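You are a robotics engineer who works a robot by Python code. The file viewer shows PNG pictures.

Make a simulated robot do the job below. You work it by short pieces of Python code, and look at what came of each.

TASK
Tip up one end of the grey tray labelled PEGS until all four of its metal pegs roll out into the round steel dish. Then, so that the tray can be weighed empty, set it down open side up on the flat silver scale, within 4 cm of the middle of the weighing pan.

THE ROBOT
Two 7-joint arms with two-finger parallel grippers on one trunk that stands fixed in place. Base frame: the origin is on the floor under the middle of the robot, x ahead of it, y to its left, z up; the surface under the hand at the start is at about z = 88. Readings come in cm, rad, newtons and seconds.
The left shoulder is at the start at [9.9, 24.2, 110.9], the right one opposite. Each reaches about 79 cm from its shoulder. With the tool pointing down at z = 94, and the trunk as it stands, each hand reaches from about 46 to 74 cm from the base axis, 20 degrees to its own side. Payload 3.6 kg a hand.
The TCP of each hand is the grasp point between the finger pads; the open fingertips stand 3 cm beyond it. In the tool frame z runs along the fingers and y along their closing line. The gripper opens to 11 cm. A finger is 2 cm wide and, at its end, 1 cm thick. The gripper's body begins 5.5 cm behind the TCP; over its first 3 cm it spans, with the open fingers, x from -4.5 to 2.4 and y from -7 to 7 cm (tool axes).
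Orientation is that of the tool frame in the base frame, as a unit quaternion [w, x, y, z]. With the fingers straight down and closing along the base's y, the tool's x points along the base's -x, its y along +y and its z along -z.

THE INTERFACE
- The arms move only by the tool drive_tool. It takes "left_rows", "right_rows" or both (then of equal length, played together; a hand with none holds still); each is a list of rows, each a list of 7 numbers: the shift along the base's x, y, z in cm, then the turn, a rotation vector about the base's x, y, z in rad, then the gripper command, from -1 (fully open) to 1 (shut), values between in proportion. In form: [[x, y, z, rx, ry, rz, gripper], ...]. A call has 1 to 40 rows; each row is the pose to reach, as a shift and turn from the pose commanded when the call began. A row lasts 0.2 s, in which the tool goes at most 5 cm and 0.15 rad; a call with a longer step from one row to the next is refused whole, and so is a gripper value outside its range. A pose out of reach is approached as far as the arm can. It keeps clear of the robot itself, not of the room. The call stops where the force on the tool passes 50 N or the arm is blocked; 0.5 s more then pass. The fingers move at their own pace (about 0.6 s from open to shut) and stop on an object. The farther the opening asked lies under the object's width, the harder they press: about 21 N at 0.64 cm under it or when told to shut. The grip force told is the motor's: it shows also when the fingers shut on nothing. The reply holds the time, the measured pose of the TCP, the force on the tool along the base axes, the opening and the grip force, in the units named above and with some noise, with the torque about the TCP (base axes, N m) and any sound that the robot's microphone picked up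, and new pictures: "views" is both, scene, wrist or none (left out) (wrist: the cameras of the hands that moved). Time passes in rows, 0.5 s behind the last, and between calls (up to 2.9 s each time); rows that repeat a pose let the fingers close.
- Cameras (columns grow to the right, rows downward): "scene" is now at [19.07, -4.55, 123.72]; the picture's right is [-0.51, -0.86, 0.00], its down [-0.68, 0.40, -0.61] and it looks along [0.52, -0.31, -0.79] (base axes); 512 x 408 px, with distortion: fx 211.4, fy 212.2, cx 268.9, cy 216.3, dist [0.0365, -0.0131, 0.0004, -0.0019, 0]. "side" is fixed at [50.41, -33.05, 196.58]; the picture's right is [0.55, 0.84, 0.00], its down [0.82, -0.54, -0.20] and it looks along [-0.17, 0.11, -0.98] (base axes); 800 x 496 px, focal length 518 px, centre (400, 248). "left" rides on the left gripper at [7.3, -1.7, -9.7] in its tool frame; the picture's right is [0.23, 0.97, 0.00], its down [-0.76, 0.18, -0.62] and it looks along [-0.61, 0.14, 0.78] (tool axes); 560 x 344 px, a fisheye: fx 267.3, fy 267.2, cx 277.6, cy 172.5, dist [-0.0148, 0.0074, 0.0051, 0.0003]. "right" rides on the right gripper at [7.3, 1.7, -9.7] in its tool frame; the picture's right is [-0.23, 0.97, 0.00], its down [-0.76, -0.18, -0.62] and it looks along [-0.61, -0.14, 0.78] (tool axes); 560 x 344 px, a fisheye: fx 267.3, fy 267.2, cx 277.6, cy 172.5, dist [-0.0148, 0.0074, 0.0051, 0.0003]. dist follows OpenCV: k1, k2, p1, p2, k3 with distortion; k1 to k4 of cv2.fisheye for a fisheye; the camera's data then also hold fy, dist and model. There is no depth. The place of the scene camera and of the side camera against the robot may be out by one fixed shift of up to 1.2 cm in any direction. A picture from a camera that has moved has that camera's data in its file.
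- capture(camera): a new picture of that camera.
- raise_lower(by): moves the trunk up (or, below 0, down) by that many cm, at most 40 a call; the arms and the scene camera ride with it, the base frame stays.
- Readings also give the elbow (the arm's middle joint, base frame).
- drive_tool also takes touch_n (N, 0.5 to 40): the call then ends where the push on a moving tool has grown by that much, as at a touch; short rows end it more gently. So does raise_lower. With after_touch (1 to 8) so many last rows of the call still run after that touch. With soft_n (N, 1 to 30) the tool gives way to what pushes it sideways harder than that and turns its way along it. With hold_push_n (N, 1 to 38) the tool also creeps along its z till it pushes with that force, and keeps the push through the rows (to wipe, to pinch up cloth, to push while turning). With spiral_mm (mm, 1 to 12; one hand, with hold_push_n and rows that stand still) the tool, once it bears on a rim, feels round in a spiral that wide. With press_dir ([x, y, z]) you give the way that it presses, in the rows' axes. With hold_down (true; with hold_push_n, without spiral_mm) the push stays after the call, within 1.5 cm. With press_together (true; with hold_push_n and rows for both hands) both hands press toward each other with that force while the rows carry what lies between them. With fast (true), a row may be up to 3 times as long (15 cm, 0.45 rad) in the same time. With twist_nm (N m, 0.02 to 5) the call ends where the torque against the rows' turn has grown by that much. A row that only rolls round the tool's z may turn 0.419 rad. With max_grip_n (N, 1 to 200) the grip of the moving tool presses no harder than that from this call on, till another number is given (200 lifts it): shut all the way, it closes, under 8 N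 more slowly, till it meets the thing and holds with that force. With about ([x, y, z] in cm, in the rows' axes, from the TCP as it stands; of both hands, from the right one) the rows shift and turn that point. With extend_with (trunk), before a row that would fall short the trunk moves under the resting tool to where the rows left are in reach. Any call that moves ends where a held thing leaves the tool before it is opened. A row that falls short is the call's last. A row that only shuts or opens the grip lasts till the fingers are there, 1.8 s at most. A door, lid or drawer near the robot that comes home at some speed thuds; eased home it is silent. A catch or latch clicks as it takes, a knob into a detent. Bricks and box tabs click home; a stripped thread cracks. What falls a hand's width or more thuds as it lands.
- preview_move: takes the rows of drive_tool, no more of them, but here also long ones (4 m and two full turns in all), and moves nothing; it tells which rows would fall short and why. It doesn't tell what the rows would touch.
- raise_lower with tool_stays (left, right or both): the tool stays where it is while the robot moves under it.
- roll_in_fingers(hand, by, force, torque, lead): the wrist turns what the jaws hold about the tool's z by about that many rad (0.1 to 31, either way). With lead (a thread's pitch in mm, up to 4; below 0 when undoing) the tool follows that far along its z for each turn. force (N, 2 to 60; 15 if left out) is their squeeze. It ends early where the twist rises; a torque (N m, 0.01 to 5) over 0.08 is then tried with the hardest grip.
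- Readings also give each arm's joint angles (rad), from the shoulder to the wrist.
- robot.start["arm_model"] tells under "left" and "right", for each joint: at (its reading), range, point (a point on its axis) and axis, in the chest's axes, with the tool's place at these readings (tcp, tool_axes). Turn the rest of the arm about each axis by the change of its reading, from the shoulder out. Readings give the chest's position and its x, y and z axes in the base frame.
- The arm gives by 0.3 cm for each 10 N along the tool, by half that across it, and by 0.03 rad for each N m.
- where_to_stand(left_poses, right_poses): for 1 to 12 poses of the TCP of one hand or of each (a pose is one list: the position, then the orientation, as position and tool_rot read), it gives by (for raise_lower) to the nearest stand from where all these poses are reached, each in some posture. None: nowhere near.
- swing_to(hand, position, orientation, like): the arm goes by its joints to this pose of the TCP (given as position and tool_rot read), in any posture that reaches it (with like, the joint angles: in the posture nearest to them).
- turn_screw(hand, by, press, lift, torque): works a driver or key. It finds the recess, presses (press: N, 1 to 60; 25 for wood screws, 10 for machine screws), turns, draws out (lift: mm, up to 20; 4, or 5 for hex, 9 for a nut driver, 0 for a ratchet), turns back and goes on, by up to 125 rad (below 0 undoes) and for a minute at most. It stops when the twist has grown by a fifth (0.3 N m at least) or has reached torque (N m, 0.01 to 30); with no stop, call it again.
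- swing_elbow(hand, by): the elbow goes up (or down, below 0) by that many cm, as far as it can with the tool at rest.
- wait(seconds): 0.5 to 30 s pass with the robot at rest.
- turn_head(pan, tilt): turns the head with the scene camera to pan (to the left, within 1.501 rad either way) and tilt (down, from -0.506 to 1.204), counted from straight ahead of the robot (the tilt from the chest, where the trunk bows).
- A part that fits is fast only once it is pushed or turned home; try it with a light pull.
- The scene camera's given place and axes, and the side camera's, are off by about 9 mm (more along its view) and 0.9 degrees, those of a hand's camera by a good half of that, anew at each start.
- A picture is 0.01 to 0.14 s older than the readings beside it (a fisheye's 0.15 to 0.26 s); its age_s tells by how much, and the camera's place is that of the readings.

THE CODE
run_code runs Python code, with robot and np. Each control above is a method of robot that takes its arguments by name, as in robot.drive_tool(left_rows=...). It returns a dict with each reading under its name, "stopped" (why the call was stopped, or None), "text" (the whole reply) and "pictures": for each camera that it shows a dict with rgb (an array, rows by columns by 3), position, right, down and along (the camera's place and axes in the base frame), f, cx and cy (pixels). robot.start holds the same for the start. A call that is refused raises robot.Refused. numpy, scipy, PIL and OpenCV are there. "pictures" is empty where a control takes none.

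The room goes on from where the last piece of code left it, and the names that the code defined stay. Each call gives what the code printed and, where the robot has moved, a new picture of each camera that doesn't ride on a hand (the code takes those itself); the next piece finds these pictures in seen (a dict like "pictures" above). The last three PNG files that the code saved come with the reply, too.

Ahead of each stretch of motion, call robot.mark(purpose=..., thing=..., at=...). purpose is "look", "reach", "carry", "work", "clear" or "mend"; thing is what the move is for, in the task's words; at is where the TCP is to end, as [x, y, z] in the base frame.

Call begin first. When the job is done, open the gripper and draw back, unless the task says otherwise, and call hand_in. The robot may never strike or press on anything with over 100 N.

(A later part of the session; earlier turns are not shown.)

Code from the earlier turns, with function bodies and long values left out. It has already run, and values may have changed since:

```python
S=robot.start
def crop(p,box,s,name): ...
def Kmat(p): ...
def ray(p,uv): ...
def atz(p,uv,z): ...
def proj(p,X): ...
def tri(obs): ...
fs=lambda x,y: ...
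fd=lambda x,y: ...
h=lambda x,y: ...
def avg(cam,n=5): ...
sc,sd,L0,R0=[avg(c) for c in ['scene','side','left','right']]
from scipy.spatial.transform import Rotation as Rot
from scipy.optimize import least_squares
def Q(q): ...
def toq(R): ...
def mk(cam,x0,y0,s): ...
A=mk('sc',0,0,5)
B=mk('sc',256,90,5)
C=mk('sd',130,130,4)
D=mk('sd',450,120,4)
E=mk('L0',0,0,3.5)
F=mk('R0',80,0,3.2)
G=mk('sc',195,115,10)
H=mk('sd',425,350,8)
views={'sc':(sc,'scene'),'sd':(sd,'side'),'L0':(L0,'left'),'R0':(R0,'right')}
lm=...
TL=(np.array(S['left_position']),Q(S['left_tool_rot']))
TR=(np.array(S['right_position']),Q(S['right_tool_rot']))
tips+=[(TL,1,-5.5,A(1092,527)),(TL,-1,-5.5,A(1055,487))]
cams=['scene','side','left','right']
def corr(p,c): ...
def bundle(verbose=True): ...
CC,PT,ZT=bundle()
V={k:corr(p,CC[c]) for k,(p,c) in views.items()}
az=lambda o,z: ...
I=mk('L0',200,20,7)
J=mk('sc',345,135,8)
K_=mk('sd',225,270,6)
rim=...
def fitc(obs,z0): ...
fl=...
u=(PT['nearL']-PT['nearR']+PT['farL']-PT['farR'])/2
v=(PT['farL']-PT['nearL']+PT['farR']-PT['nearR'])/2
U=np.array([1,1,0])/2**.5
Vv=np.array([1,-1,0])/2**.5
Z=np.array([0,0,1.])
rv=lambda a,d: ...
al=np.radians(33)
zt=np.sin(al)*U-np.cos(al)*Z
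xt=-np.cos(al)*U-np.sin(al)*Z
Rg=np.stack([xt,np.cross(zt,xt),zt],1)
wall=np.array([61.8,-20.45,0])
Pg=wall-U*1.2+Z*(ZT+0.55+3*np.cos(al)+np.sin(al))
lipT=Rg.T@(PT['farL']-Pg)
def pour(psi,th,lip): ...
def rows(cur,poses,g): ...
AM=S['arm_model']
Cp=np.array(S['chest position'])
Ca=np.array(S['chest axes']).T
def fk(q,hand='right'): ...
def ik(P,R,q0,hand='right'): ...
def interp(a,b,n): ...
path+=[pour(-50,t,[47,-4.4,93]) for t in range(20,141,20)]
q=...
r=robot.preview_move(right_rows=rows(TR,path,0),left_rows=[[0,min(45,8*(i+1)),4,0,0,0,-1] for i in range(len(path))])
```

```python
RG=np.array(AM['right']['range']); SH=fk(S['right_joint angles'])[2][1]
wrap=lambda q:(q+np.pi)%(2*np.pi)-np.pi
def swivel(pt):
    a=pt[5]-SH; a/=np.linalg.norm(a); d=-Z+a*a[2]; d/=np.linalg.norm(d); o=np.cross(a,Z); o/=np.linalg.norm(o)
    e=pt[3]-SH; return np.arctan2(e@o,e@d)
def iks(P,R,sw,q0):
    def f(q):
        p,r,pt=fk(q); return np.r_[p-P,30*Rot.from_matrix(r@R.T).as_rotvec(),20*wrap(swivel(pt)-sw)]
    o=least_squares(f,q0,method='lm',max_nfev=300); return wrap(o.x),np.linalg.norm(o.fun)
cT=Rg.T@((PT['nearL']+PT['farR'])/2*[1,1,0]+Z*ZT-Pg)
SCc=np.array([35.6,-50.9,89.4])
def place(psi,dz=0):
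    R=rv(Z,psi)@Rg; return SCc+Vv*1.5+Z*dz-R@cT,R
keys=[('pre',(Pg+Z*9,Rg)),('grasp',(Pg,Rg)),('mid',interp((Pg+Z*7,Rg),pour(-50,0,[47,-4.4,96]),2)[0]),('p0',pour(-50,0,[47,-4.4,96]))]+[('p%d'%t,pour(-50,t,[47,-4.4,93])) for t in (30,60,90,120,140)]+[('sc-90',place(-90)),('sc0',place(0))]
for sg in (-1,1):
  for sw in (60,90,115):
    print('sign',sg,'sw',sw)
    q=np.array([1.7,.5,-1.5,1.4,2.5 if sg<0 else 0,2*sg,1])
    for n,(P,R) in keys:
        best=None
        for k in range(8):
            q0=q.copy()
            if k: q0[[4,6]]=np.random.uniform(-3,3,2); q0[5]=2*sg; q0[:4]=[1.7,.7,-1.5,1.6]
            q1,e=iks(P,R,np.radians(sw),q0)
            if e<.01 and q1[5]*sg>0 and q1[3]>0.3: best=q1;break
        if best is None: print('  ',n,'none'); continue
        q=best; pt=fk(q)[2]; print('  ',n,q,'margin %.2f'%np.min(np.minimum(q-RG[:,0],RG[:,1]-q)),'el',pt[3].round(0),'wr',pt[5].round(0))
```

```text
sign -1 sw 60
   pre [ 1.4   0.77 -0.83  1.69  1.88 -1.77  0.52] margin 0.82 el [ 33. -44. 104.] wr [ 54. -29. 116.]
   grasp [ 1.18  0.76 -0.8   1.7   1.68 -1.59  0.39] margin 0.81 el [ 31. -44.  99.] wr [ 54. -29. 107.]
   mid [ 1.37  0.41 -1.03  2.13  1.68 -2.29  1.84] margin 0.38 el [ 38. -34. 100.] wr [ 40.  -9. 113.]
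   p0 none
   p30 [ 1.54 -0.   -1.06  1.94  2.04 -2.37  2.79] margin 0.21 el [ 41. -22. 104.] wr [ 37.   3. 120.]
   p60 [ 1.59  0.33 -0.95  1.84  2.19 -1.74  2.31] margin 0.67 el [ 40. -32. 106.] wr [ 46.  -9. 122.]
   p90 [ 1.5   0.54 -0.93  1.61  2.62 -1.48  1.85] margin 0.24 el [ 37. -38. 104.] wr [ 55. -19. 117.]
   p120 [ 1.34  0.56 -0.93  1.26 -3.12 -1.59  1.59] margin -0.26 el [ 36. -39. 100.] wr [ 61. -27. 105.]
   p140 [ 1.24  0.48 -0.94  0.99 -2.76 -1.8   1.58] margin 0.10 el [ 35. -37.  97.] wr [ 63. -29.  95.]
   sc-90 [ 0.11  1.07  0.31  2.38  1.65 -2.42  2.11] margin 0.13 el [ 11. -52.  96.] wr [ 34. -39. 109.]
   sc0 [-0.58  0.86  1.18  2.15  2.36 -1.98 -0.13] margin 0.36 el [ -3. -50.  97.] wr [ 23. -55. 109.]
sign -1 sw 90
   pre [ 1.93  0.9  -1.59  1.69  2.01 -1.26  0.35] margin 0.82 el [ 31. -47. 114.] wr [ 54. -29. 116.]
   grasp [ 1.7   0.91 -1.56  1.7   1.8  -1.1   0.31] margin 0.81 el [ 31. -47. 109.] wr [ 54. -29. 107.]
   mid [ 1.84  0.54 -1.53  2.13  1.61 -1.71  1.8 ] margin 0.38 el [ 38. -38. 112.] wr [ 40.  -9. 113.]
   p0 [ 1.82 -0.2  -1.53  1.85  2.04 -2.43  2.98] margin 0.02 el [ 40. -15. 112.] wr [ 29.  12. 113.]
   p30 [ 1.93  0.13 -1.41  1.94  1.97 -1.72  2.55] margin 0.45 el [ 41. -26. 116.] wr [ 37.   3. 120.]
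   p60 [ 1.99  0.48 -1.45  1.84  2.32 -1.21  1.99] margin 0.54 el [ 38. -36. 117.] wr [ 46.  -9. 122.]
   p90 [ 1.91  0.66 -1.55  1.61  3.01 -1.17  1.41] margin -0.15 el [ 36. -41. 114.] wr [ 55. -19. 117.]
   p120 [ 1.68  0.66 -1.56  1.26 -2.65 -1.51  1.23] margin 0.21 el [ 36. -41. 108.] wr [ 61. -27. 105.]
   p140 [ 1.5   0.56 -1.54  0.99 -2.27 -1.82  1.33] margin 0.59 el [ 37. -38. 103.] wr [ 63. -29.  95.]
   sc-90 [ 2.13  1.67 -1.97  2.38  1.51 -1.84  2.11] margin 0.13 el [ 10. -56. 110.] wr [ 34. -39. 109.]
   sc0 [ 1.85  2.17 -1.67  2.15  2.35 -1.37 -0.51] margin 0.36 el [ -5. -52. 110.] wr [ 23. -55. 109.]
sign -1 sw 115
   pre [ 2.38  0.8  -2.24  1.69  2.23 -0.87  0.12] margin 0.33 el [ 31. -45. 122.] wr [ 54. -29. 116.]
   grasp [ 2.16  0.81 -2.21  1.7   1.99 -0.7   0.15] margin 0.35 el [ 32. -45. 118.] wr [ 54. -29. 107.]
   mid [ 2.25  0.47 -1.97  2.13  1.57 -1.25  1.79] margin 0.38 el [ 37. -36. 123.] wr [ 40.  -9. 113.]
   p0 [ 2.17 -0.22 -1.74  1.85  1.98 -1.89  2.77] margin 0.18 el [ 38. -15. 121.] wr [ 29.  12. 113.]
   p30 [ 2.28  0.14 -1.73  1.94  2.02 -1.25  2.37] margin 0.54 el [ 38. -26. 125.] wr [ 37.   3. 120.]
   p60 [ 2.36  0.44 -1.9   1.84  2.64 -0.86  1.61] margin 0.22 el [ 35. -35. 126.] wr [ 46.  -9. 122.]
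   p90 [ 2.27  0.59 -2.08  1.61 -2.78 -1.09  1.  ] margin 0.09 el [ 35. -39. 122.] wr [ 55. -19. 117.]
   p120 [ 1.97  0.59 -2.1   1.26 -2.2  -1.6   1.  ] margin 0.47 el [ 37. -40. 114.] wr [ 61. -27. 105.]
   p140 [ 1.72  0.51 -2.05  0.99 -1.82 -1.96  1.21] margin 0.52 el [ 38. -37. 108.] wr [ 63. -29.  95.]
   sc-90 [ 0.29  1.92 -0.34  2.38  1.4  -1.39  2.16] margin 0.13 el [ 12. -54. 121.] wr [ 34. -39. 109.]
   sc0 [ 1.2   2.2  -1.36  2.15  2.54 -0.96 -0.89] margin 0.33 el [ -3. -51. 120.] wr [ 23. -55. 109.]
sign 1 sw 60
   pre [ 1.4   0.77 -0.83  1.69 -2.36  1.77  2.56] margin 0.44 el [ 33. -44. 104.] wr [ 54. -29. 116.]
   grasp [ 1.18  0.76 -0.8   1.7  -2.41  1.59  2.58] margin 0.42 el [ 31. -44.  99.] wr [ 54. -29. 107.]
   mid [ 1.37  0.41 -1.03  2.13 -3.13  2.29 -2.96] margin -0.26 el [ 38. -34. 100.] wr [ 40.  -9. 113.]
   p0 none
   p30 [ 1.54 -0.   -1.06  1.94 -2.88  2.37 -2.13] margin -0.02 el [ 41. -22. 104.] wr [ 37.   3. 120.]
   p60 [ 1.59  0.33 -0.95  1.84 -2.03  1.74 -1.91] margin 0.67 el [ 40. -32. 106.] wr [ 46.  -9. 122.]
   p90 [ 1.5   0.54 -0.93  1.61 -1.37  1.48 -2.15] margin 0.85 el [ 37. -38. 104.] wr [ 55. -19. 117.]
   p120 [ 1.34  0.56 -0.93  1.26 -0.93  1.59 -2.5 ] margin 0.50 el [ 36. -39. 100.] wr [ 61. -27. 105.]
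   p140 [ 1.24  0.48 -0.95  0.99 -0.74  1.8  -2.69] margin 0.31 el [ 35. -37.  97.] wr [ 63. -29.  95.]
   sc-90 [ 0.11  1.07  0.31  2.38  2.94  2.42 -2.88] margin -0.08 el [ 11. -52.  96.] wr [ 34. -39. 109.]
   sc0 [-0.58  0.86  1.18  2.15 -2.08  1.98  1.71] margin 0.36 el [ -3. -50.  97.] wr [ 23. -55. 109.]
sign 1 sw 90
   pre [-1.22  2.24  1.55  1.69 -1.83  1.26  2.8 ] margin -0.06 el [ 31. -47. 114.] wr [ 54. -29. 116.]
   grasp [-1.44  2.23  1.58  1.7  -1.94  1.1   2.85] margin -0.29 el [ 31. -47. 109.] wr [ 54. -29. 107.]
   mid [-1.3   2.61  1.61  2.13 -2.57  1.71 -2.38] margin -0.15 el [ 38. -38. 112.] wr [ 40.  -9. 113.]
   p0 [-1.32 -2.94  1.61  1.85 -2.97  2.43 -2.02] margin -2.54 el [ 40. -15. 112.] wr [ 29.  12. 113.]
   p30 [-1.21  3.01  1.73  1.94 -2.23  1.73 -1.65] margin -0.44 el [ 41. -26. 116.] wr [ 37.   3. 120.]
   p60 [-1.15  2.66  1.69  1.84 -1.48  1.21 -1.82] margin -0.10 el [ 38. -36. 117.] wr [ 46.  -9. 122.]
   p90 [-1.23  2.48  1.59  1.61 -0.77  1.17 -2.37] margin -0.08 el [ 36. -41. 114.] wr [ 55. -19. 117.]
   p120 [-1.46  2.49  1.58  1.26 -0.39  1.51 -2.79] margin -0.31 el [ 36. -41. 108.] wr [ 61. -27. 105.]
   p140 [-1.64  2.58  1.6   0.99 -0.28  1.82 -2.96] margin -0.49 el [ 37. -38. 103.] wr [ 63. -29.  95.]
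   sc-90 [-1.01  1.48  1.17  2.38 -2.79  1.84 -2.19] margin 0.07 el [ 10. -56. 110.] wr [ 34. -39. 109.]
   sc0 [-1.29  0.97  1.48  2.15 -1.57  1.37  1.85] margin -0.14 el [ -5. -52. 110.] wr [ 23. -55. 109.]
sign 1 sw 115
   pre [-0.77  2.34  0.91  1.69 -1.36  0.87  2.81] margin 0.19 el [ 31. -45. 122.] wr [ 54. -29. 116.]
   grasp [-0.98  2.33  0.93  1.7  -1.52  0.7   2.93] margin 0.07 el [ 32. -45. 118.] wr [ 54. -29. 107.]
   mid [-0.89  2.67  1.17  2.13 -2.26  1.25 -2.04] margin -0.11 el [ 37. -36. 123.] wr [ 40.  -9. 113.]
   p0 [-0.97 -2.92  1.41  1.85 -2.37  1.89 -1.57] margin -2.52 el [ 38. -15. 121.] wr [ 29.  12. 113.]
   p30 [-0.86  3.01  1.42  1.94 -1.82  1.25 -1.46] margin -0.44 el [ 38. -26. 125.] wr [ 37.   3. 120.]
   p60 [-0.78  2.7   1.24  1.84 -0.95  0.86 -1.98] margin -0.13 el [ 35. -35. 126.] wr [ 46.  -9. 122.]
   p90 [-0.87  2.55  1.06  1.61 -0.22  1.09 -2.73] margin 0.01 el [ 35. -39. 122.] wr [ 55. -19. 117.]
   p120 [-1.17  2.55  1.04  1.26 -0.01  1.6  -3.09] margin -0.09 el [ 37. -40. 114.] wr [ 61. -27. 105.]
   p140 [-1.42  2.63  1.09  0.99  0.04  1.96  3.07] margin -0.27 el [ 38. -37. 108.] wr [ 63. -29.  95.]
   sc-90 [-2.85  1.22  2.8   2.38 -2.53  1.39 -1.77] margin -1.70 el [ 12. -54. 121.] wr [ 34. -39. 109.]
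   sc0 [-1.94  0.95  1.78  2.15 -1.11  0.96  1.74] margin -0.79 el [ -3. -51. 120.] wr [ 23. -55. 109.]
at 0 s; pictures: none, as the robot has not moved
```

```python
def setgrasp(a,wall,zt_=None):
    global al,Rg,Pg,lipT,cT
    al=np.radians(a); z0=ZT if zt_ is None else zt_
    zt=np.sin(al)*U-np.cos(al)*Z; xt=np.cos(al)*U+np.sin(al)*Z
    Rg=np.stack([xt,np.cross(zt,xt),zt],1)
    Pg=np.array([wall[0],wall[1],0])-U*1.0+Z*(z0+0.55+3*np.cos(al)+np.sin(al))
    lipT=Rg.T@(PT['farL']-Pg); cT=Rg.T@((PT['nearL']+PT['farR'])/2*[1,1,0]+Z*z0-Pg)
setgrasp(40,wall)
def show(n,P,R,sw,q0):
    q,e=iks(P,R,np.radians(sw),np.array(q0,float)); pt=fk(q)[2]
    print(n,'sw',sw,q,'err %.1f margin %.2f'%(e,np.min(np.minimum(q-RG[:,0],RG[:,1]-q))),'el',pt[3].round(0),'wr',pt[5].round(0)); return q
for sw in (75,95,115):
    qpre=show('pre',Pg-Rg[:,2]*6+Z*8,Rg,sw,[1.8,.8,-1.5,1.7,-1.9,1.1,-.3])
    show('grasp',Pg,Rg,sw,qpre)
    for psi in (-30,-50,-70): show('p15 %d'%psi,*pour(psi,15,[48,-5.5,95.5]),sw,[1.9,0,-1.5,1.9,-2.5,1.8,1.3])
    for psi in (-50,-70,-90):
        show('p70 %d'%psi,*pour(psi,70,[47,-4.4,93]),sw,[1.9,0.5,-1.5,1.9,-1.5,1.0,1.3])
        show('p135 %d'%psi,*pour(psi,135,[47,-4.4,94]),sw,[1.6,0.6,-1.5,1.2,-.3,1.5,.3])
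    for psi in (0,-90): show('sc %d'%psi,*place(psi),sw,[1.6,1.6,-1.5,2.2,-2,1.3,-1 if psi==0 else 1])
q0=np.array(S['right_joint angles'])
Ppre=Pg-Rg[:,2]*6+Z*8
qpre,_=iks(Ppre,Rg,np.radians(100),np.array([1.8,.8,-1.5,1.7,-1.9,1.1,-.3]))
def seg(a,b,n=12):
    F_=[fk(a+(b-a)*s) for s in np.linspace(0,1,n)]; P=np.array([f[0] for f in F_]); el=np.array([f[2][3] for f in F_])
    d=P[-1]-P[0]; t=np.clip((P-P[0])@d/(d@d),0,1); dev=np.linalg.norm(P-P[0]-np.outer(t,d),axis=1).max()
    return P,el,dev,np.linalg.norm(np.diff(P,axis=0),axis=1).sum()
P,el,dev,ln=seg(q0,qpre); print('direct',dev,ln); print(P)
from scipy.optimize import minimize
def cost(qv):
    c=0
    for a,b in ((q0,qv),(qv,qpre)):
        P,el,dev,ln=seg(a,b,9); c+=ln+3*np.maximum(0,104-el[:,2]).sum()+3*np.maximum(0,P@Vv-75).sum()+3*max(0,dev-16)+3*np.maximum(0,min(P[0,2],P[-1,2])-3-P[:,2]).sum()
    return c
for st in ([1.7,0.3,0,1.0,-1,-1,0],[1.7,.5,-1,1.3,0.5,-2,0],[2,0,1,1.0,-1.5,0,0]):
    o=minimize(cost,st,bounds=RG+[.1,-.1],method='SLSQP',options=dict(maxiter=40)); print(o.fun,o.x,fk(o.x)[0],[seg(a,b)[2] for a,b in ((q0,o.x),(o.x,qpre))])
```

```text
pre sw 75 [ 1.64  1.03 -1.13  1.83 -1.97  1.41 -0.41] err 0.0 margin 0.68 el [ 28. -50. 109.] wr [ 50. -33. 118.]
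grasp sw 75 [ 1.33  0.91 -1.11  1.74 -2.12  1.18 -0.36] err 0.0 margin 0.74 el [ 30. -47. 103.] wr [ 52. -30. 106.]
p15 -30 sw 75 [ 1.67  0.07 -1.27  2.24 -2.93  2.35  0.92] err 0.0 margin -0.07 el [ 41. -24. 108.] wr [ 28.   1. 117.]
p15 -50 sw 75 [ 1.68 -0.08 -1.3   1.95  3.12  2.54  0.96] err 0.0 margin -0.26 el [ 41. -19. 108.] wr [ 32.   7. 117.]
p15 -70 sw 75 [ 1.7  -0.18 -1.31  1.63  2.97  2.66  0.99] err 0.0 margin -0.11 el [ 40. -16. 109.] wr [ 37.  12. 117.]
p70 -50 sw 75 [ 1.77  0.52 -1.19  1.85 -1.67  1.35  1.35] err 0.0 margin 0.66 el [ 38. -37. 111.] wr [ 47. -12. 122.]
p135 -50 sw 75 [ 1.42  0.63 -1.22  1.18 -0.54  1.54  0.51] err 0.0 margin 1.03 el [ 35. -40. 102.] wr [ 62. -29. 101.]
p70 -70 sw 75 [ 1.76  0.53 -1.17  1.95 -1.99  1.35  1.8 ] err 0.0 margin 0.56 el [ 38. -38. 111.] wr [ 45. -11. 122.]
p135 -70 sw 75 [ 1.19  0.93 -1.05  1.67 -0.33  0.94  0.64] err 0.0 margin 0.84 el [ 28. -48. 100.] wr [ 52. -33. 101.]
p70 -90 sw 75 [ 1.76  0.5  -1.16  2.02 -2.34  1.51  2.17] err 0.0 margin 0.50 el [ 39. -37. 111.] wr [ 42. -10. 122.]
p135 -90 sw 75 [ 0.8   1.12 -0.74  2.09 -0.04  0.37  0.55] err 0.0 margin 0.42 el [ 20. -51.  99.] wr [ 42. -33. 101.]
sc 0 sw 75 [ 2.24  2.26 -1.86  2.12 -1.7   1.57 -1.38] err 0.0 margin 0.31 el [ -6. -50. 103.] wr [ 22. -56. 107.]
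sc -90 sw 75 [ 3.    1.88 -2.77  2.43  3.09  2.1   0.67] err 0.0 margin -0.23 el [  9. -54. 102.] wr [ 32. -38. 107.]
pre sw 95 [ 2.17  1.06 -1.82  1.83 -1.63  1.06 -0.33] err 0.0 margin 0.68 el [ 27. -50. 117.] wr [ 50. -33. 118.]
grasp sw 95 [ 1.76  0.95 -1.69  1.74 -1.84  0.85 -0.21] err 0.0 margin 0.77 el [ 30. -48. 110.] wr [ 52. -30. 106.]
p15 -30 sw 95 [ 1.96  0.13 -1.47  2.24 -2.51  1.89  1.32] err 0.0 margin 0.27 el [ 41. -25. 116.] wr [ 28.   1. 117.]
p15 -50 sw 95 [ 1.96 -0.03 -1.49  1.95 -2.63  2.07  1.41] err 0.0 margin 0.24 el [ 41. -20. 116.] wr [ 32.   7. 117.]
p15 -70 sw 95 [ 1.95 -0.15 -1.52  1.63 -2.71  2.2   1.45] err 0.0 margin 0.15 el [ 40. -17. 116.] wr [ 37.  12. 117.]
p70 -50 sw 95 [ 2.08  0.57 -1.57  1.85 -1.3   1.03  1.32] err 0.0 margin 0.66 el [ 37. -39. 119.] wr [ 47. -12. 122.]
p135 -50 sw 95 [ 1.65  0.66 -1.66  1.18 -0.21  1.57  0.29] err 0.0 margin 0.91 el [ 36. -41. 107.] wr [ 62. -29. 101.]
p70 -70 sw 95 [ 2.08  0.59 -1.55  1.95 -1.67  0.98  1.9 ] err 0.0 margin 0.56 el [ 36. -39. 119.] wr [ 45. -11. 122.]
p135 -70 sw 95 [ 1.62  0.99 -1.65  1.68  0.13  0.99  0.26] err 0.0 margin 0.84 el [ 29. -49. 107.] wr [ 52. -33. 101.]
p70 -90 sw 95 [ 2.08  0.57 -1.53  2.02 -2.08  1.15  2.38] err 0.0 margin 0.50 el [ 37. -38. 119.] wr [ 42. -10. 122.]
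p135 -90 sw 95 [ 1.52  1.24 -1.6   2.09  0.75  0.55 -0.22] err 0.0 margin 0.42 el [ 22. -53. 107.] wr [ 42. -33. 101.]
sc 0 sw 95 [ 1.76  2.2  -1.68  2.12 -1.36  1.22 -1.4 ] err 0.0 margin 0.37 el [ -6. -51. 111.] wr [ 22. -56. 107.]
sc -90 sw 95 [-1.59  1.48  1.66  2.43 -2.93  1.78  1.09] err 0.0 margin -0.44 el [ 10. -56. 111.] wr [ 32. -38. 107.]
pre sw 115 [ 2.59  0.92 -2.4   1.83 -1.23  0.74 -0.39] err 0.0 margin 0.17 el [ 26. -48. 124.] wr [ 50. -33. 118.]
grasp sw 115 [ 2.15  0.85 -2.23  1.74 -1.51  0.53 -0.16] err 0.0 margin 0.33 el [ 31. -46. 117.] wr [ 52. -30. 106.]
p15 -30 sw 115 [ 2.27  0.13 -1.68  2.24 -2.22  1.48  1.59] err 0.0 margin 0.27 el [ 38. -25. 125.] wr [ 28.   1. 117.]
p15 -50 sw 115 [ 2.23 -0.04 -1.7   1.95 -2.25  1.67  1.69] err 0.0 margin 0.37 el [ 38. -20. 124.] wr [ 32.   7. 117.]
p15 -70 sw 115 [ 2.2  -0.16 -1.73  1.63 -2.27  1.83  1.72] err 0.0 margin 0.24 el [ 38. -16. 122.] wr [ 37.  12. 117.]
p70 -50 sw 115 [ 2.38  0.52 -1.95  1.85 -0.82  0.78  1.11] err 0.0 margin 0.58 el [ 34. -37. 126.] wr [ 47. -12. 122.]
p135 -50 sw 115 [ 1.87  0.6  -2.08  1.18  0.07  1.67  0.06] err 0.0 margin 0.48 el [ 37. -40. 112.] wr [ 62. -29. 101.]
p70 -70 sw 115 [ 2.41  0.54 -1.94  1.95 -1.29  0.65  1.86] err 0.0 margin 0.56 el [ 34. -38. 126.] wr [ 45. -11. 122.]
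p135 -70 sw 115 [ 2.02  0.9  -2.22  1.68  0.46  1.17 -0.08] err 0.0 margin 0.35 el [ 31. -47. 114.] wr [ 52. -33. 101.]
p70 -90 sw 115 [ 2.41  0.52 -1.9   2.02 -1.83  0.79  2.54] err 0.0 margin 0.46 el [ 34. -37. 127.] wr [ 42. -10. 122.]
p135 -90 sw 115 [ 2.21  1.11 -2.43  2.09  1.03  0.87 -0.57] err 0.0 margin 0.13 el [ 25. -51. 115.] wr [ 42. -33. 101.]
sc 0 sw 115 [ 1.26  2.2  -1.46  2.12 -0.96  0.93 -1.56] err 0.0 margin 0.37 el [ -4. -51. 119.] wr [ 22. -56. 107.]
sc -90 sw 115 [ 0.26  1.9  -0.36  2.43 -2.76  1.47  1.46] err 0.0 margin 0.08 el [ 12. -54. 120.] wr [ 32. -38. 107.]
direct 51.85987095439972 185.71350262725883
[[ 38.91 -41.7  130.09]
 [ 35.37 -49.84 133.58]
 [ 28.13 -57.06 139.04]
 [ 17.95 -59.91 146.52]
 [  8.19 -55.88 155.34]
 [  3.37 -44.98 163.8 ]
 [  6.89 -30.23 169.24]
 [ 18.95 -16.46 168.76]
 [ 35.95  -8.23 160.45]
 [ 51.75  -7.78 144.59]
 [ 60.31 -14.14 124.07]
 [ 58.37 -23.88 103.67]]
106.7439391819502 [ 1.53  0.3  -1.13  1.24 -0.5  -2.56  0.02] [ 58.64 -24.35 123.89] [np.float64(12.233420193639725), np.float64(16.159293969260926)]
105.95906133082326 [ 1.52  0.22 -1.08  1.54 -0.09 -2.76  0.01] [ 56.46 -20.68 124.28] [np.float64(11.455006406104998), np.float64(15.852449289804225)]
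112.15108312304466 [ 1.51  0.11 -0.93  0.46 -1.26 -2.14  0.03] [ 67.16 -25.2  120.53] [np.float64(14.278048552175353), np.float64(16.309752599542556)]
at 0 s; pictures: none, as the robot has not moved
```

```python
m=AM['right']; AX=np.array([np.array(a)/np.linalg.norm(a) for a in m['axis']]); PP=np.array(m['point']); AT=np.array(m['at'])
R0t=np.array(m['tool_axes']).T; Wt=R0t.T@(PP[5]-np.array(m['tcp']))
def Rax(a,t):
    t=np.atleast_1d(t); K=np.array([[0,-a[2],a[1]],[a[2],0,-a[0]],[-a[1],a[0],0]])
    return np.eye(3)+np.sin(t)[:,None,None]*K+(1-np.cos(t))[:,None,None]*(K@K)
def pk1(a,p,q):
    p=p-(p@a)[...,None]*a; q=q-(q@a)[...,None]*a
    return np.arctan2(np.cross(p,q)@a,(p*q).sum(-1))
def pk2(a1,a2,p,q,s):
    c=a1@a2; al_=(c*(p@a2)-q@a1)/(c*c-1); be=(c*(q@a1)-p@a2)/(c*c-1); x=np.cross(a1,a2)
    g2=((p*p).sum(-1)-al_**2-be**2-2*al_*be*c)/(x@x)
    with np.errstate(invalid='ignore'): z=al_[:,None]*a1+be[:,None]*a2+s*np.sqrt(g2)[:,None]*x
    return pk1(a1,z,q),pk1(a2,p,z)
j4s=np.linspace(0.22,2.9,400); W4=(Rax(AX[3],j4s-AT[3])@(PP[5]-PP[3]))+PP[3]-PP[1]; D4=np.linalg.norm(W4,axis=1)
J3=np.linspace(-2.56,2.56,129)
def aik(P,R,sg,j3=J3):
    W=Ca.T@(P+R@Wt-Cp)-PP[1]; d=np.linalg.norm(W); n=len(j3)
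    if d>D4[0]: return np.full((n,7),np.nan),np.full(n,-9.),np.zeros((n,3))
    j4=np.interp(d,D4[::-1],j4s[::-1]); R4=Rax(AX[3],j4-AT[3])[0]; R3=Rax(AX[2],j3-AT[2])
    p=R3@(R4@(PP[5]-PP[3])+PP[3]-PP[1]); Wn=np.tile(W,(n,1))
    t1,t2=pk2(AX[0],AX[1],p,Wn,SB)
    R123=Rax(AX[0],t1)@Rax(AX[1],t2)@R3; Ra=R123@R4
    Rw=Ra.transpose(0,2,1)@(Ca.T@R@R0t.T)
    t5,t6=pk2(AX[4],AX[5],np.tile(AX[6],(n,1)),Rw@AX[6],WB*sg)
    R7=(Rax(AX[4],t5)@Rax(AX[5],t6)).transpose(0,2,1)@Rw
    t7=pk1(AX[6],np.tile(R0t[:,0],(n,1)),R7@R0t[:,0])
    q=wrap(np.stack([t1,t2,j3-AT[2],np.full(n,j4-AT[3]),t5,t6,t7],1)+AT)
    mg=np.nan_to_num(np.minimum(q-RG[:,0],RG[:,1]-q).min(1),nan=-9)
    el=Cp+(R123@(PP[3]-PP[1])+PP[1])@Ca.T
    return q,mg,el
for SB in (1,-1):
    for WB in (1,-1):
        q=aik(*TR,-1,np.array([1.478]))[0][0]
        if np.abs(q-q0).max()<.1: sbwb=(SB,WB)
SB,WB=sbwb; print(sbwb,Wt)
def grasp(a,camup,du=-1.0):
    a=np.radians(a); zt=np.sin(a)*U-np.cos(a)*Z; xt=(np.cos(a)*U+np.sin(a)*Z)*(1 if camup else -1)
    return wall+U*du+Z*(ZT+0.55+3*np.cos(a)+abs(np.sin(a))),np.stack([xt,np.cross(zt,xt),zt],1)
def pour2(g,corner,daz,psi,th,lip):
    d=np.array([np.cos(np.radians(daz)),np.sin(np.radians(daz)),0]); M=rv(Z,psi)@rv(np.cross(Z,d),th)
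    return np.array(lip)+M@(g[0]-PT[corner]),M@g[1]
for a,cu in ((35,0),(45,1)):
    g=grasp(a,cu); q,mg,el=aik(*g,-1); ok=(J3>0)&(el[:,2]>104); i=np.argmax(np.where(ok,mg,-9)); print('alpha',a,'camup',cu,'grasp',q[i],mg[i].round(2),el[i])
    for corner,daz in (('nearL',85),('farL',0)):
        for th,lz in ((10,96),(40,95),(70,94),(100,93),(120,93.5),(130,94.5),(140,96),(150,98)):
            out=[]
            for psi in range(-180,180,10):
                q,mg,el=aik(*pour2(g,corner,daz,psi,th,[47,-4.4,lz]),-1); mg=np.where((J3>0)&(el[:,2]>104),mg,-9); i=np.argmax(mg); out.append((mg[i],psi,q[i],el[i]))
            b=max(out,key=lambda t:t[0]); print('  ',corner,th,'ok psi',[o[1] for o in out if o[0]>0],'best %.2f'%b[0],b[1],b[2],b[3].round(0))
```

```text
(1, -1) [ -0.  -0. -19.]
alpha 35 camup 0 grasp [ 2.35 -0.39  2.56  1.71 -1.07 -1.2  -1.73] 0.01 [ 36.21 -13.79 124.5 ]
   nearL 10 ok psi [] best -0.16 120 [ 2.29 -0.56  2.56  1.04 -1.43 -2.13 -2.33] [ 35.  -9. 122.]
   nearL 40 ok psi [] best -0.31 160 [ 2.45 -0.72  2.56  1.28 -1.29 -1.97  2.96] [ 31.  -5. 124.]
   nearL 70 ok psi [] best -0.20 -160 [ 2.32 -0.6   2.56  1.15 -0.91 -2.44  2.5 ] [ 34.  -8. 122.]
   nearL 100 ok psi [] best -0.02 -170 [ 2.18 -0.42  2.56  1.28 -0.25 -2.89  2.63] [ 38. -13. 120.]
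   nearL 120 ok psi [] best -0.75 110 [ 1.93 -1.16  2.36  2.55  1.82 -3.05 -3.09] [ 25.   3. 111.]
   nearL 130 ok psi [] best -0.81 110 [ 1.46 -1.21  1.96  2.5   2.21 -3.07 -2.92] [ 22.   4. 106.]
   nearL 140 ok psi [] best -0.84 100 [ 1.86 -1.24  2.56  2.5   2.3  -2.92  2.97] [ 22.   5. 109.]
   nearL 150 ok psi [] best -0.87 100 [ 1.58 -1.27  2.28  2.43  2.57 -2.99  3.06] [ 21.   5. 107.]
   farL 10 ok psi [] best -0.00 150 [ 2.17 -0.41  2.56  0.67 -1.82 -2.32 -2.53] [ 38. -13. 119.]
   farL 40 ok psi [] best -0.33 -180 [ 1.4  -0.73  0.24  1.25  0.18 -2.96 -2.63] [ 33.  -4. 104.]
   farL 70 ok psi [] best -0.47 -30 [ 2.73 -0.87  2.56  1.65 -0.35 -2.77  0.86] [ 25.  -1. 127.]
   farL 100 ok psi [] best -0.13 -60 [ 2.51 -0.53  2.56  1.69 -0.13 -2.73  1.14] [ 33. -10. 127.]
   farL 120 ok psi [] best -0.73 -120 [ 1.3  -1.13  1.28  2.62  1.67 -2.87  2.36] [ 24.   3. 104.]
   farL 130 ok psi [] best -0.75 -130 [ 2.04 -1.16  2.36  2.72  2.01 -3.02  2.19] [ 24.   3. 112.]
   farL 140 ok psi [] best -0.76 -130 [ 1.65 -1.16  2.12  2.67  2.35 -2.97  2.39] [ 24.   3. 107.]
   farL 150 ok psi [] best -0.72 -130 [ 1.57 -1.12  2.16  2.6   2.67 -3.02  2.56] [ 25.   3. 106.]
alpha 45 camup 1 grasp [ 2.3  -0.39  2.52  1.77 -0.78 -1.39  1.29] 0.02 [ 36.99 -14.07 123.11]
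   nearL 10 ok psi [] best -0.04 130 [ 2.06 -0.44  2.56  0.57 -1.12 -2.66  1.27] [ 38. -12. 116.]
   nearL 40 ok psi [] best -0.24 150 [ 2.38 -0.65  2.56  1.16 -1.32 -2.08  0.08] [ 33.  -7. 123.]
   nearL 70 ok psi [] best -0.21 -170 [ 2.33 -0.61  2.56  1.14 -1.03 -2.37 -0.56] [ 34.  -8. 122.]
   nearL 100 ok psi [] best -0.03 -170 [ 2.19 -0.43  2.56  1.19 -0.49 -2.77 -0.59] [ 38. -13. 120.]
   nearL 120 ok psi [] best -0.13 150 [ 2.27 -0.45  2.56  1.95  0.23 -2.99 -0.73] [ 37. -12. 122.]
   nearL 130 ok psi [] best -0.81 -20 [ 1.9  -1.21  2.44  0.77 -2.   -3.1  -2.14] [ 23.   4. 110.]
   nearL 140 ok psi [] best -0.84 100 [ 1.89 -1.24  2.48  2.58  2.2  -3.07 -0.02] [ 22.   5. 110.]
   nearL 150 ok psi [] best -0.88 100 [ 1.55 -1.28  2.16  2.53  2.41 -3.03 -0.01] [ 20.   5. 107.]
   farL 10 ok psi [110, 120, 130, 140] best 0.06 140 [ 2.09 -0.34  2.48  0.61 -1.39 -2.77  1.09] [ 39. -15. 117.]
   farL 40 ok psi [] best -0.30 130 [ 2.55 -0.7   2.56  1.27 -2.02 -2.02  0.76] [ 30.  -5. 126.]
   farL 70 ok psi [] best -0.51 -10 [ 2.77 -0.91  2.56  1.68 -0.32 -2.93 -2.42] [ 23.  -1. 126.]
   farL 100 ok psi [] best -0.14 -40 [ 2.48 -0.54  2.56  1.49 -0.25 -2.76 -2.  ] [ 33. -10. 127.]
   farL 120 ok psi [-70] best 0.00 -70 [ 2.45 -0.4   2.56  1.84  0.05 -2.77 -1.93] [ 35. -14. 127.]
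   farL 130 ok psi [] best -0.74 -120 [ 1.79 -1.14  1.88  2.68  1.76 -3.04 -0.79] [ 26.   3. 110.]
   farL 140 ok psi [] best -0.69 -120 [ 1.39 -1.09  1.64  2.66  2.13 -2.99 -0.54] [ 26.   2. 104.]
   farL 150 ok psi [] best -0.72 -130 [ 1.88 -1.13  2.44  2.72  2.41 -3.   -0.72] [ 25.   3. 110.]
at 0 s; pictures: none, as the robot has not moved
```

```python
def rng(l):
    if not l: return '-'
    s=[];a=b=l[0]
    for x in l[1:]+[None]:
        if x is not None and x==b+10: b=x
        else: s.append('%d..%d'%(a,b)); a=b=x
    return ','.join(s)
for sg in (-1,1):
  for a,cu in ((35,0),(42,1)):
    g=grasp(a,cu); q,mg,el=aik(*g,sg); ok=(J3<0)&(el[:,2]>101); i=np.argmax(np.where(ok,mg,-9)); print('SIGN',sg,'alpha',a,'camup',cu,'grasp',q[i],mg[i].round(2),el[i])
    for corner,daz in (('nearL',85),('farL',0)):
        for th,lz in ((10,96),(40,95),(70,94),(100,93),(125,94),(145,97)):
            out=[]
            for psi in range(-180,180,10):
                q,mg,el=aik(*pour2(g,corner,daz,psi,th,[47,-4.4,lz]),sg); mg=np.where((J3<0)&(el[:,2]>99)&((q[:,4]>0)|(sg>0)),mg,-9); i=np.argmax(mg); out.append((mg[i],psi,q[i],el[i]))
            b=max(out,key=lambda t:t[0]); print('  ',corner,th,'ok',rng([o[1] for o in out if o[0]>0.03]),'best %.2f'%b[0],b[1],b[2],b[3].round(0))
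```

```text
SIGN -1 alpha 35 camup 0 grasp [ 1.81  0.91 -1.72  1.71  1.81 -0.96  0.27] 0.81 [ 31.32 -47.16 110.76]
   nearL 10 ok -130..-20,0..120 best 0.58 60 [ 1.48  0.75 -1.04  1.89  2.28 -1.84 -0.19] [ 34. -44. 105.]
   nearL 40 ok -180..-160,-70..170 best 0.71 110 [ 1.52  0.55 -1.    1.77  2.15 -1.97 -1.05] [ 37. -38. 105.]
   nearL 70 ok -180..-160,-10..170 best 0.71 150 [ 1.47  0.68 -1.04  1.81  2.15 -1.43 -2.21] [ 35. -42. 104.]
   nearL 100 ok 30..60,120..170 best 0.34 140 [ 1.33  1.07 -1.24  2.17  1.79 -0.43 -2.66] [ 26. -50. 104.]
   nearL 125 ok - best -0.04 80 [ 1.44  0.46 -2.    2.55  0.52 -2.85  0.26] [ 37. -36. 100.]
   nearL 145 ok 80..90 best 0.04 90 [ 1.68  0.47 -2.4   2.47  0.05 -2.71  0.27] [ 38. -37. 106.]
   farL 10 ok -90..-10,50..80 best 0.37 -40 [ 2.12 -0.03 -1.6   2.05  1.92 -1.8   2.63] [ 39. -20. 121.]
   farL 40 ok -180..20,150..170 best 0.60 -60 [ 2.36  0.21 -1.76  1.85  2.13 -1.14  2.37] [ 36. -28. 127.]
   farL 70 ok -180..-20,140..170 best 0.67 -60 [ 1.76  0.53 -1.16  1.85  2.19 -1.33  2.23] [ 38. -38. 111.]
   farL 100 ok -180..-170,-110..-40,150..170 best 0.61 -70 [ 1.22  0.67 -0.68  1.85  2.26 -1.19  2.07] [ 33. -42.  99.]
   farL 125 ok -100..-90 best 0.22 -100 [ 0.83  1.17 -0.72  2.29  2.29 -0.04  1.52] [ 20. -52. 101.]
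   farL 145 ok - best -0.19 -140 [ 1.86  0.7  -2.52  2.71  0.07 -2.8  -0.57] [ 35. -43. 110.]
SIGN -1 alpha 42 camup 1 grasp [ 1.24  0.9  -1.    1.75  1.63 -1.19 -2.88] 0.12 [ 28.99 -47.1  101.07]
   nearL 10 ok -120..-40,10..100 best 0.46 50 [ 2.27  0.87 -2.08  2.01  2.4  -0.94  2.54] [ 30. -46. 120.]
   nearL 40 ok -80..170 best 0.66 100 [ 1.52  0.6  -1.    1.79  2.21 -1.94  2.2 ] [ 37. -40. 105.]
   nearL 70 ok -180..-170,-20..170 best 0.68 140 [ 1.6   0.73 -1.2   1.83  2.17 -1.36  1.06] [ 35. -43. 107.]
   nearL 100 ok -180..-180,20..50,120..170 best 0.57 150 [ 1.3   0.93 -1.08  1.95  2.29 -0.88  0.2 ] [ 29. -48. 102.]
   nearL 125 ok 130..140 best 0.22 130 [ 0.88  1.14 -1.    2.3   2.39 -0.02 -0.7 ] [ 20. -52. 100.]
   nearL 145 ok - best -0.03 80 [ 1.54  0.43 -2.2   2.52  0.32 -2.89 -2.93] [ 38. -35. 102.]
   farL 10 ok -90..-20,50..70 best 0.33 -40 [ 2.02 -0.07 -1.56  2.1   1.87 -2.05 -0.33] [ 40. -19. 118.]
   farL 40 ok -180..30,160..170 best 0.59 -60 [ 2.18  0.19 -1.56  1.89  1.96 -1.47 -0.5 ] [ 39. -27. 123.]
   farL 70 ok -180..-10,150..170 best 0.65 -50 [ 1.75  0.49 -1.12  1.86  2.2  -1.43 -0.95] [ 39. -37. 111.]
   farL 100 ok -180..-160,-110..-30,150..170 best 0.59 -70 [ 1.56  0.85 -1.12  1.92  2.27 -0.87 -1.14] [ 32. -46. 107.]
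   farL 125 ok -100..-70 best 0.34 -90 [ 1.09  1.16 -0.92  2.17  2.46 -0.23 -1.59] [ 22. -52. 103.]
   farL 145 ok - best -0.26 -140 [ 1.82  0.71 -2.4   2.77  0.28 -2.87  2.57] [ 35. -43. 109.]
SIGN 1 alpha 35 camup 0 grasp [ 1.29  0.84 -1.    1.71 -2.24  1.39  2.7 ] 0.31 [ 30.55 -45.86 101.43]
   nearL 10 ok -180..-20,0..170 best 0.97 90 [ 1.87  0.57 -1.56  1.47 -1.6   1.78  1.09] [ 38. -39. 113.]
   nearL 40 ok -180..170 best 0.93 130 [ 1.93  0.53 -1.56  1.57 -1.65  1.56  0.51] [ 38. -38. 115.]
   nearL 70 ok -180..-100,-30..170 best 0.97 170 [ 1.85  0.6  -1.56  1.54 -1.24  1.34 -0.42] [ 37. -39. 112.]
   nearL 100 ok -180..-140,20..60,120..170 best 1.03 -180 [ 1.64  0.7  -1.52  1.48 -0.78  1.31 -1.13] [ 35. -42. 107.]
   nearL 125 ok -180..-150,120..120,140..170 best 1.12 -180 [ 1.43  0.73 -1.44  1.39 -0.49  1.45 -1.64] [ 34. -43. 102.]
   nearL 145 ok -180..-160,80..170 best 1.01 -180 [ 1.32  0.67 -1.4   1.3  -0.34  1.68 -1.99] [ 33. -41.  99.]
   farL 10 ok -100..-10,50..150 best 0.77 100 [ 2.08  0.79 -1.8   1.67 -1.6   2.08  0.82] [ 33. -44. 117.]
   farL 40 ok -180..170 best 0.68 70 [ 2.29  0.58 -1.8   1.83 -1.51  2.18  1.74] [ 35. -39. 123.]
   farL 70 ok -180..170 best 0.79 -40 [ 2.03  0.53 -1.52  1.72 -1.12  1.23 -2.21] [ 38. -37. 118.]
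   farL 100 ok -180..-170,-110..-10,140..170 best 0.82 -60 [ 1.68  0.78 -1.32  1.69 -0.85  1.03 -2.17] [ 34. -44. 109.]
   farL 125 ok -110..-30 best 0.71 -70 [ 1.16  0.86 -0.88  1.7  -0.65  0.97 -2.29] [ 29. -46.  99.]
   farL 145 ok -110..-40 best 0.40 -90 [ 1.89  1.14 -2.16  2.01  0.85  1.11  2.61] [ 25. -52. 111.]
SIGN 1 alpha 42 camup 1 grasp [ 1.83  0.96 -1.8   1.75 -1.79  0.74 -0.18] 0.76 [ 30.19 -48.16 110.96]
   nearL 10 ok -140..-40,10..110,130..140 best 0.95 80 [ 1.87  0.68 -1.6   1.56 -1.43  1.61 -1.88] [ 36. -42. 113.]
   nearL 40 ok -180..170 best 0.73 100 [ 2.11  0.68 -1.8   1.79 -1.5   1.27 -2.03] [ 35. -42. 118.]
   nearL 70 ok -180..170 best 0.72 -170 [ 1.86  0.32 -1.56  1.18 -1.39  1.89  2.17] [ 40. -31. 113.]
   nearL 100 ok -180..-150,10..50,120..170 best 1.00 -180 [ 1.7   0.65 -1.56  1.42 -0.87  1.43  2.  ] [ 36. -41. 108.]
   nearL 125 ok -180..-160,120..170 best 1.10 -180 [ 1.47  0.7  -1.44  1.36 -0.62  1.52  1.55] [ 34. -42. 103.]
   nearL 145 ok -180..-160,110..170 best 1.07 -180 [ 1.41  0.67 -1.48  1.28 -0.4   1.71  1.16] [ 34. -41. 101.]
   farL 10 ok -90..-20,50..110,130..140 best 0.73 90 [ 2.06  0.9  -1.8   1.78 -1.42  1.92 -2.08] [ 31. -47. 116.]
   farL 40 ok -180..170 best 0.67 70 [ 2.27  0.64 -1.8   1.84 -1.41  2.08 -1.37] [ 34. -41. 123.]
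   farL 70 ok -180..170 best 0.86 -10 [ 2.07  0.46 -1.56  1.63 -1.07  1.55  0.38] [ 38. -36. 119.]
   farL 100 ok -180..-160,-110..0,140..170 best 1.01 -40 [ 1.85  0.61 -1.52  1.45 -0.77  1.35  0.63] [ 37. -40. 113.]
   farL 125 ok -100..-30 best 1.11 -50 [ 1.62  0.71 -1.44  1.33 -0.47  1.37  0.53] [ 35. -42. 107.]
   farL 145 ok -110..-40 best 1.10 -60 [ 1.47  0.83 -1.44  1.41 -0.08  1.28  0.4 ] [ 32. -45. 104.]
at 0 s; pictures: none, as the robot has not moved
```

```python
TCP0=np.array(m['tcp'])
def fkv(Qs):
    n=len(Qs); R=np.tile(np.eye(3),(n,1,1)); t=np.zeros((n,3)); pts=[]
    for i in range(7):
        pts.append(Cp+(R@PP[i]+t)@Ca.T); Ri=Rax(AX[i],Qs[:,i]-AT[i])
        t=t+np.einsum('nij,nj->ni',R,PP[i]-Ri@PP[i]); R=R@Ri
    return Cp+(R@TCP0+t)@Ca.T,Ca@R@R0t,pts
def chain(qs,n=10):
    return np.vstack([qs[0][None]]+[a+(b-a)*np.linspace(0,1,n+1)[1:,None] for a,b in zip(qs[:-1],qs[1:])])
Ppre=Pg-U*1.5+Z*10
qpre,_=iks(Ppre,Rg,np.radians(100),np.array([1.8,.8,-1.5,1.7,-1.9,1.1,-.3])); print(Ppre,qpre)
def stats(x):
    qs=[q0,*x.reshape(-1,7),qpre]; P,R,pt=fkv(chain(qs))
    ln=np.linalg.norm(np.diff(P,axis=0),axis=1).sum()
    ro=np.arccos(np.clip((np.einsum('nij,nij->n',R[1:],R[:-1])-1)/2,-1,1)).sum()
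    jt=sum(np.abs(b-a).max() for a,b in zip(qs[:-1],qs[1:]))
    pen=(np.maximum(0,103-pt[3][:,2])**2).sum()+(np.maximum(0,104-pt[5][:,2])**2).sum()+(np.maximum(0,P@Vv-75)**2).sum()+(np.maximum(0,101-P[:,2])**2).sum()+(np.maximum(0,P[:,1]+20)**2).sum()+(np.maximum(0,pt[5][:,1]+22)**2).sum()
    return ln,ro,jt,pen
def cost(x):
    ln,ro,jt,pen=stats(x); return ln+4*ro+1.5*jt+pen
import time
rs=np.random.RandomState(0); best={}
for k in (1,2):
    t0=time.time(); out=[]
    while time.time()-t0<22:
        x0=np.array([q0+(qpre-q0)*(i+1)/(k+1)+rs.randn(7)*[.4,.3,.8,.4,1,.8,.8] for i in range(k)]).ravel()
        o=minimize(cost,x0,bounds=np.tile(RG+[.08,-.08],(k,1)),method='L-BFGS-B',options=dict(maxiter=60)); out.append((o.fun,o.x))
    out.sort(key=lambda t:t[0]); best[k]=out
    for f,x in out[:4]: print(k,round(f,1),np.array(stats(x)),x)
    P,R,pt=fkv(chain([q0,*out[0][1].reshape(-1,7),qpre],4)); print(np.c_[P,R[:,:,2],pt[3],pt[5]].round(1))
```

```text
[ 60.03 -22.22 101.08] [ 2.17  0.98 -1.92  1.79 -1.6   0.93 -0.28]
1 143.0 [109.62   6.24   5.39   0.37] [ 1.43  0.56 -0.91  0.79 -1.23 -2.07  0.03]
1 143.0 [109.62   6.24   5.39   0.37] [ 1.43  0.56 -0.91  0.79 -1.23 -2.07  0.03]
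1 143.0 [109.62   6.24   5.39   0.37] [ 1.43  0.56 -0.91  0.79 -1.23 -2.07  0.03]
1 143.0 [109.62   6.24   5.39   0.37] [ 1.43  0.56 -0.91  0.79 -1.23 -2.07  0.03]
[[ 38.9 -41.7 130.1   0.    0.   -1.   29.8 -18.4 134.5  38.9 -41.7 149.1]
 [ 35.6 -50.7 133.7  -0.2  -0.4  -0.9  35.5 -24.3 129.   39.5 -43.1 150.7]
 [ 37.2 -51.4 139.3  -0.6  -0.7  -0.4  39.1 -29.4 121.3  48.6 -38.4 147.1]
 [ 48.3 -46.3 138.4  -0.7  -0.6   0.4  39.7 -34.1 112.1  61.5 -34.8 131. ]
 [ 62.  -42.3 122.3  -0.2  -0.2   1.   36.4 -38.9 102.8  65.4 -38.5 104. ]
 [ 69.5 -36.1 130.    0.3  -0.    1.   35.9 -41.4 107.4  63.9 -35.2 111.9]
 [ 74.  -25.4 127.4   0.7   0.4   0.6  34.3 -43.9 111.5  60.6 -32.5 115.9]
 [ 71.3 -19.5 114.9   0.8   0.6  -0.1  31.8 -46.3 114.9  56.3 -31.1 116.8]
 [ 60.  -22.2 101.1   0.5   0.5  -0.8  28.6 -48.6 117.2  51.4 -30.9 115.6]]
2 105.2 [73.04  4.9   8.27  0.14] [ 1.56  0.26  0.35  1.83  1.27 -2.78 -0.34  0.69  1.86 -0.33  1.98  1.4
  0.04 -1.29]
2 105.3 [74.16  5.75  5.29  0.2 ] [ 1.62  0.02 -0.09  1.88 -0.14 -2.78 -0.38  1.02  1.58 -1.06  2.28 -0.91
 -1.22 -0.07]
2 105.3 [74.19  5.75  5.28  0.19] [ 1.62  0.02 -0.09  1.9  -0.12 -2.78 -0.36  1.02  1.58 -1.07  2.29 -0.9
 -1.22 -0.09]
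2 105.3 [74.15  5.76  5.29  0.2 ] [ 1.61  0.02 -0.1   1.87 -0.15 -2.78 -0.5   1.02  1.58 -1.07  2.28 -0.91
 -1.23 -0.17]
[[ 38.9 -41.7 130.1   0.    0.   -1.   29.8 -18.4 134.5  38.9 -41.7 149.1]
 [ 44.6 -46.8 125.7   0.3   0.   -0.9  35.3 -22.4 129.2  38.  -47.5 143.4]
 [ 48.4 -51.8 125.5   0.6  -0.1  -0.8  39.1 -26.2 122.4  36.4 -49.  140. ]
 [ 51.8 -51.9 128.    0.8  -0.3  -0.5  40.6 -29.8 114.6  36.4 -46.6 137.8]
 [ 56.2 -44.2 127.1   0.9  -0.1  -0.4  39.7 -33.2 106.8  38.9 -41.4 134.6]
 [ 56.9 -45.8 127.4   1.   -0.1  -0.2  33.2 -43.7 102.9  38.4 -44.2 131.4]
 [ 57.4 -44.9 126.6   1.    0.   -0.1  23.8 -51.4 103.7  38.5 -45.6 128. ]
 [ 57.  -43.2 124.2   1.    0.2   0.   14.7 -55.2 109.6  38.4 -46.9 124.2]
 [ 55.2 -42.6 122.    0.9   0.3   0.1   8.9 -54.4 119.2  37.2 -48.5 120.9]
 [ 55.7 -40.3 119.3   0.9   0.5   0.2  11.3 -55.5 112.6  39.5 -49.3 115.3]
 [ 56.5 -30.3 114.2   0.6   0.8   0.1  17.3 -54.7 109.5  44.3 -44.8 112.2]
 [ 56.7 -21.3 106.6   0.4   0.9  -0.3  24.  -52.2 111.1  48.9 -37.5 112.6]
 [ 60.  -22.2 101.1   0.5   0.5  -0.8  28.6 -48.6 117.2  51.4 -30.9 115.6]]
at 0 s; pictures: none, as the robot has not moved
```

```python
crop(sd,(220,140,295,240),11,'a.png')
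Rf=np.array([[0,0,1],[0,-1,0],[1,0,0.]])
for z in (111,135,160):
    for X in (78,82,86,88,90,94):
        r=robot.where_to_stand(right_poses=[[X,-24.2,z,*toq(Rf)]]); print(z,X,r['text'])
for z in (100,104,108,112,116): print(z,az(C(443,400),z),az(C(432,280),z),az(C(452,92),z),az(C(458,195),z))
```

```text
111 78 by: -10.0
111 82 by: -20.0
111 86 by: -20.0
111 88 by: -20.0
111 90 by: -20.0
111 94 by: None
135 78 by: 0.0
135 82 by: None
135 86 by: None
135 88 by: None
135 90 by: None
135 94 by: None
160 78 by: 50.0
160 82 by: None
160 86 by: None
160 88 by: None
160 90 by: None
160 94 by: None
100 [ 12.65 -46.47 100.  ] [  7.06 -43.91 100.  ] [ -0.96 -38.21 100.  ] [  3.94 -40.66 100.  ]
104 [ 14.2  -45.92 104.  ] [  8.84 -43.47 104.  ] [  1.15 -38.   104.  ] [  5.84 -40.35 104.  ]
108 [ 15.75 -45.38 108.  ] [ 10.61 -43.03 108.  ] [  3.25 -37.8  108.  ] [  7.75 -40.04 108.  ]
112 [ 17.3  -44.83 112.  ] [ 12.39 -42.59 112.  ] [  5.36 -37.59 112.  ] [  9.65 -39.73 112.  ]
116 [ 18.84 -44.28 116.  ] [ 14.17 -42.15 116.  ] [  7.46 -37.38 116.  ] [ 11.56 -39.43 116.  ]
at 0 s; pictures: scene, side, a.png
```

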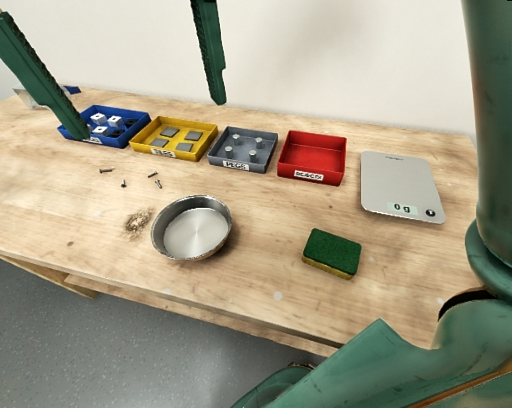

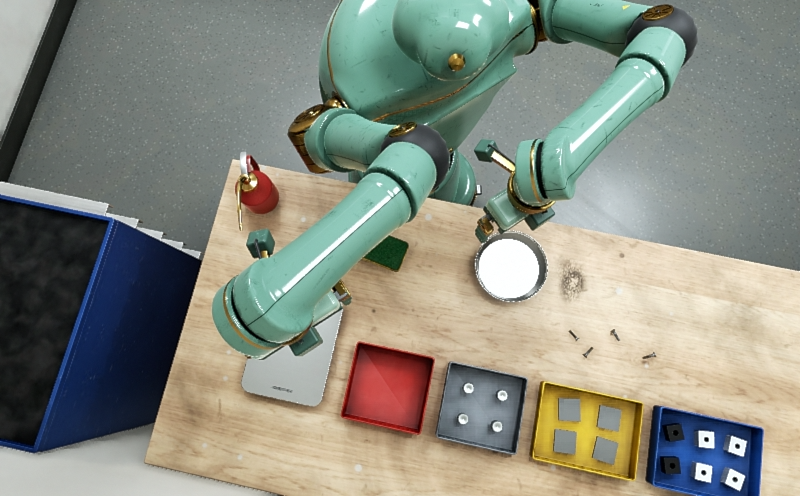

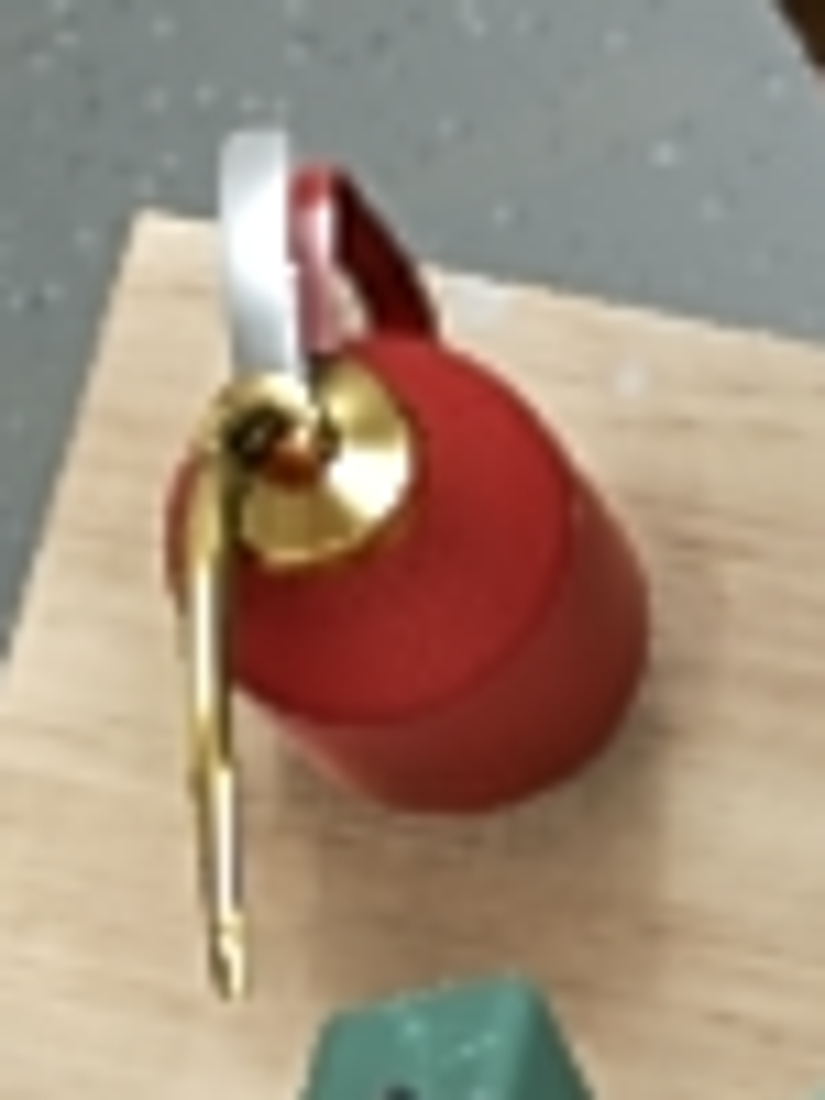

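```python
robot.mark(purpose='reach',thing='grey tray labelled PEGS',at=[float(x) for x in Pg])
r=robot.raise_lower(by=12,tool_stays='both'); print(r['text'])
```

```text
clock: 2.4
left_position: [40.8, -6.12, 118.25]
left_tool_rot: [-0.001, 0.0, 1.0, 0.001]
left_wrist_force: [0.1, -0.4, -0.2]
left_moment: [0.01, -0.01, -0.03]
left_finger_gap: 11.0
left_gripper_force: 0.1
left_joint angles: [2.18, 0.019, -1.707, 1.48, -1.632, 1.82, -2.306]
left_elbow: [33.38, 22.02, 137.74]
right_position: [39.07, -41.63, 129.96]
right_tool_rot: [0.0, 0.0, 1.0, 0.0]
right_wrist_force: [0.8, 0.1, -0.4]
right_moment: [-0.03, -0.02, 0.0]
right_finger_gap: 11.04
right_gripper_force: 0.0
right_joint angles: [2.164, -0.361, 1.33, 1.628, -1.103, -2.491, -0.44]
right_elbow: [32.31, -15.79, 137.55]
trunk travel left (down, up): [-34.6, 41.7]
chest position: [4.09, -0.04, 123.21]
chest axes: [[0.9939, 0.0, -0.1101], [0.0, 1.0, 0.0001], [0.1101, -0.0001, 0.9939]]
head pan, tilt: [-0.531, 0.918]
at 2 s; pictures: scene, side
```

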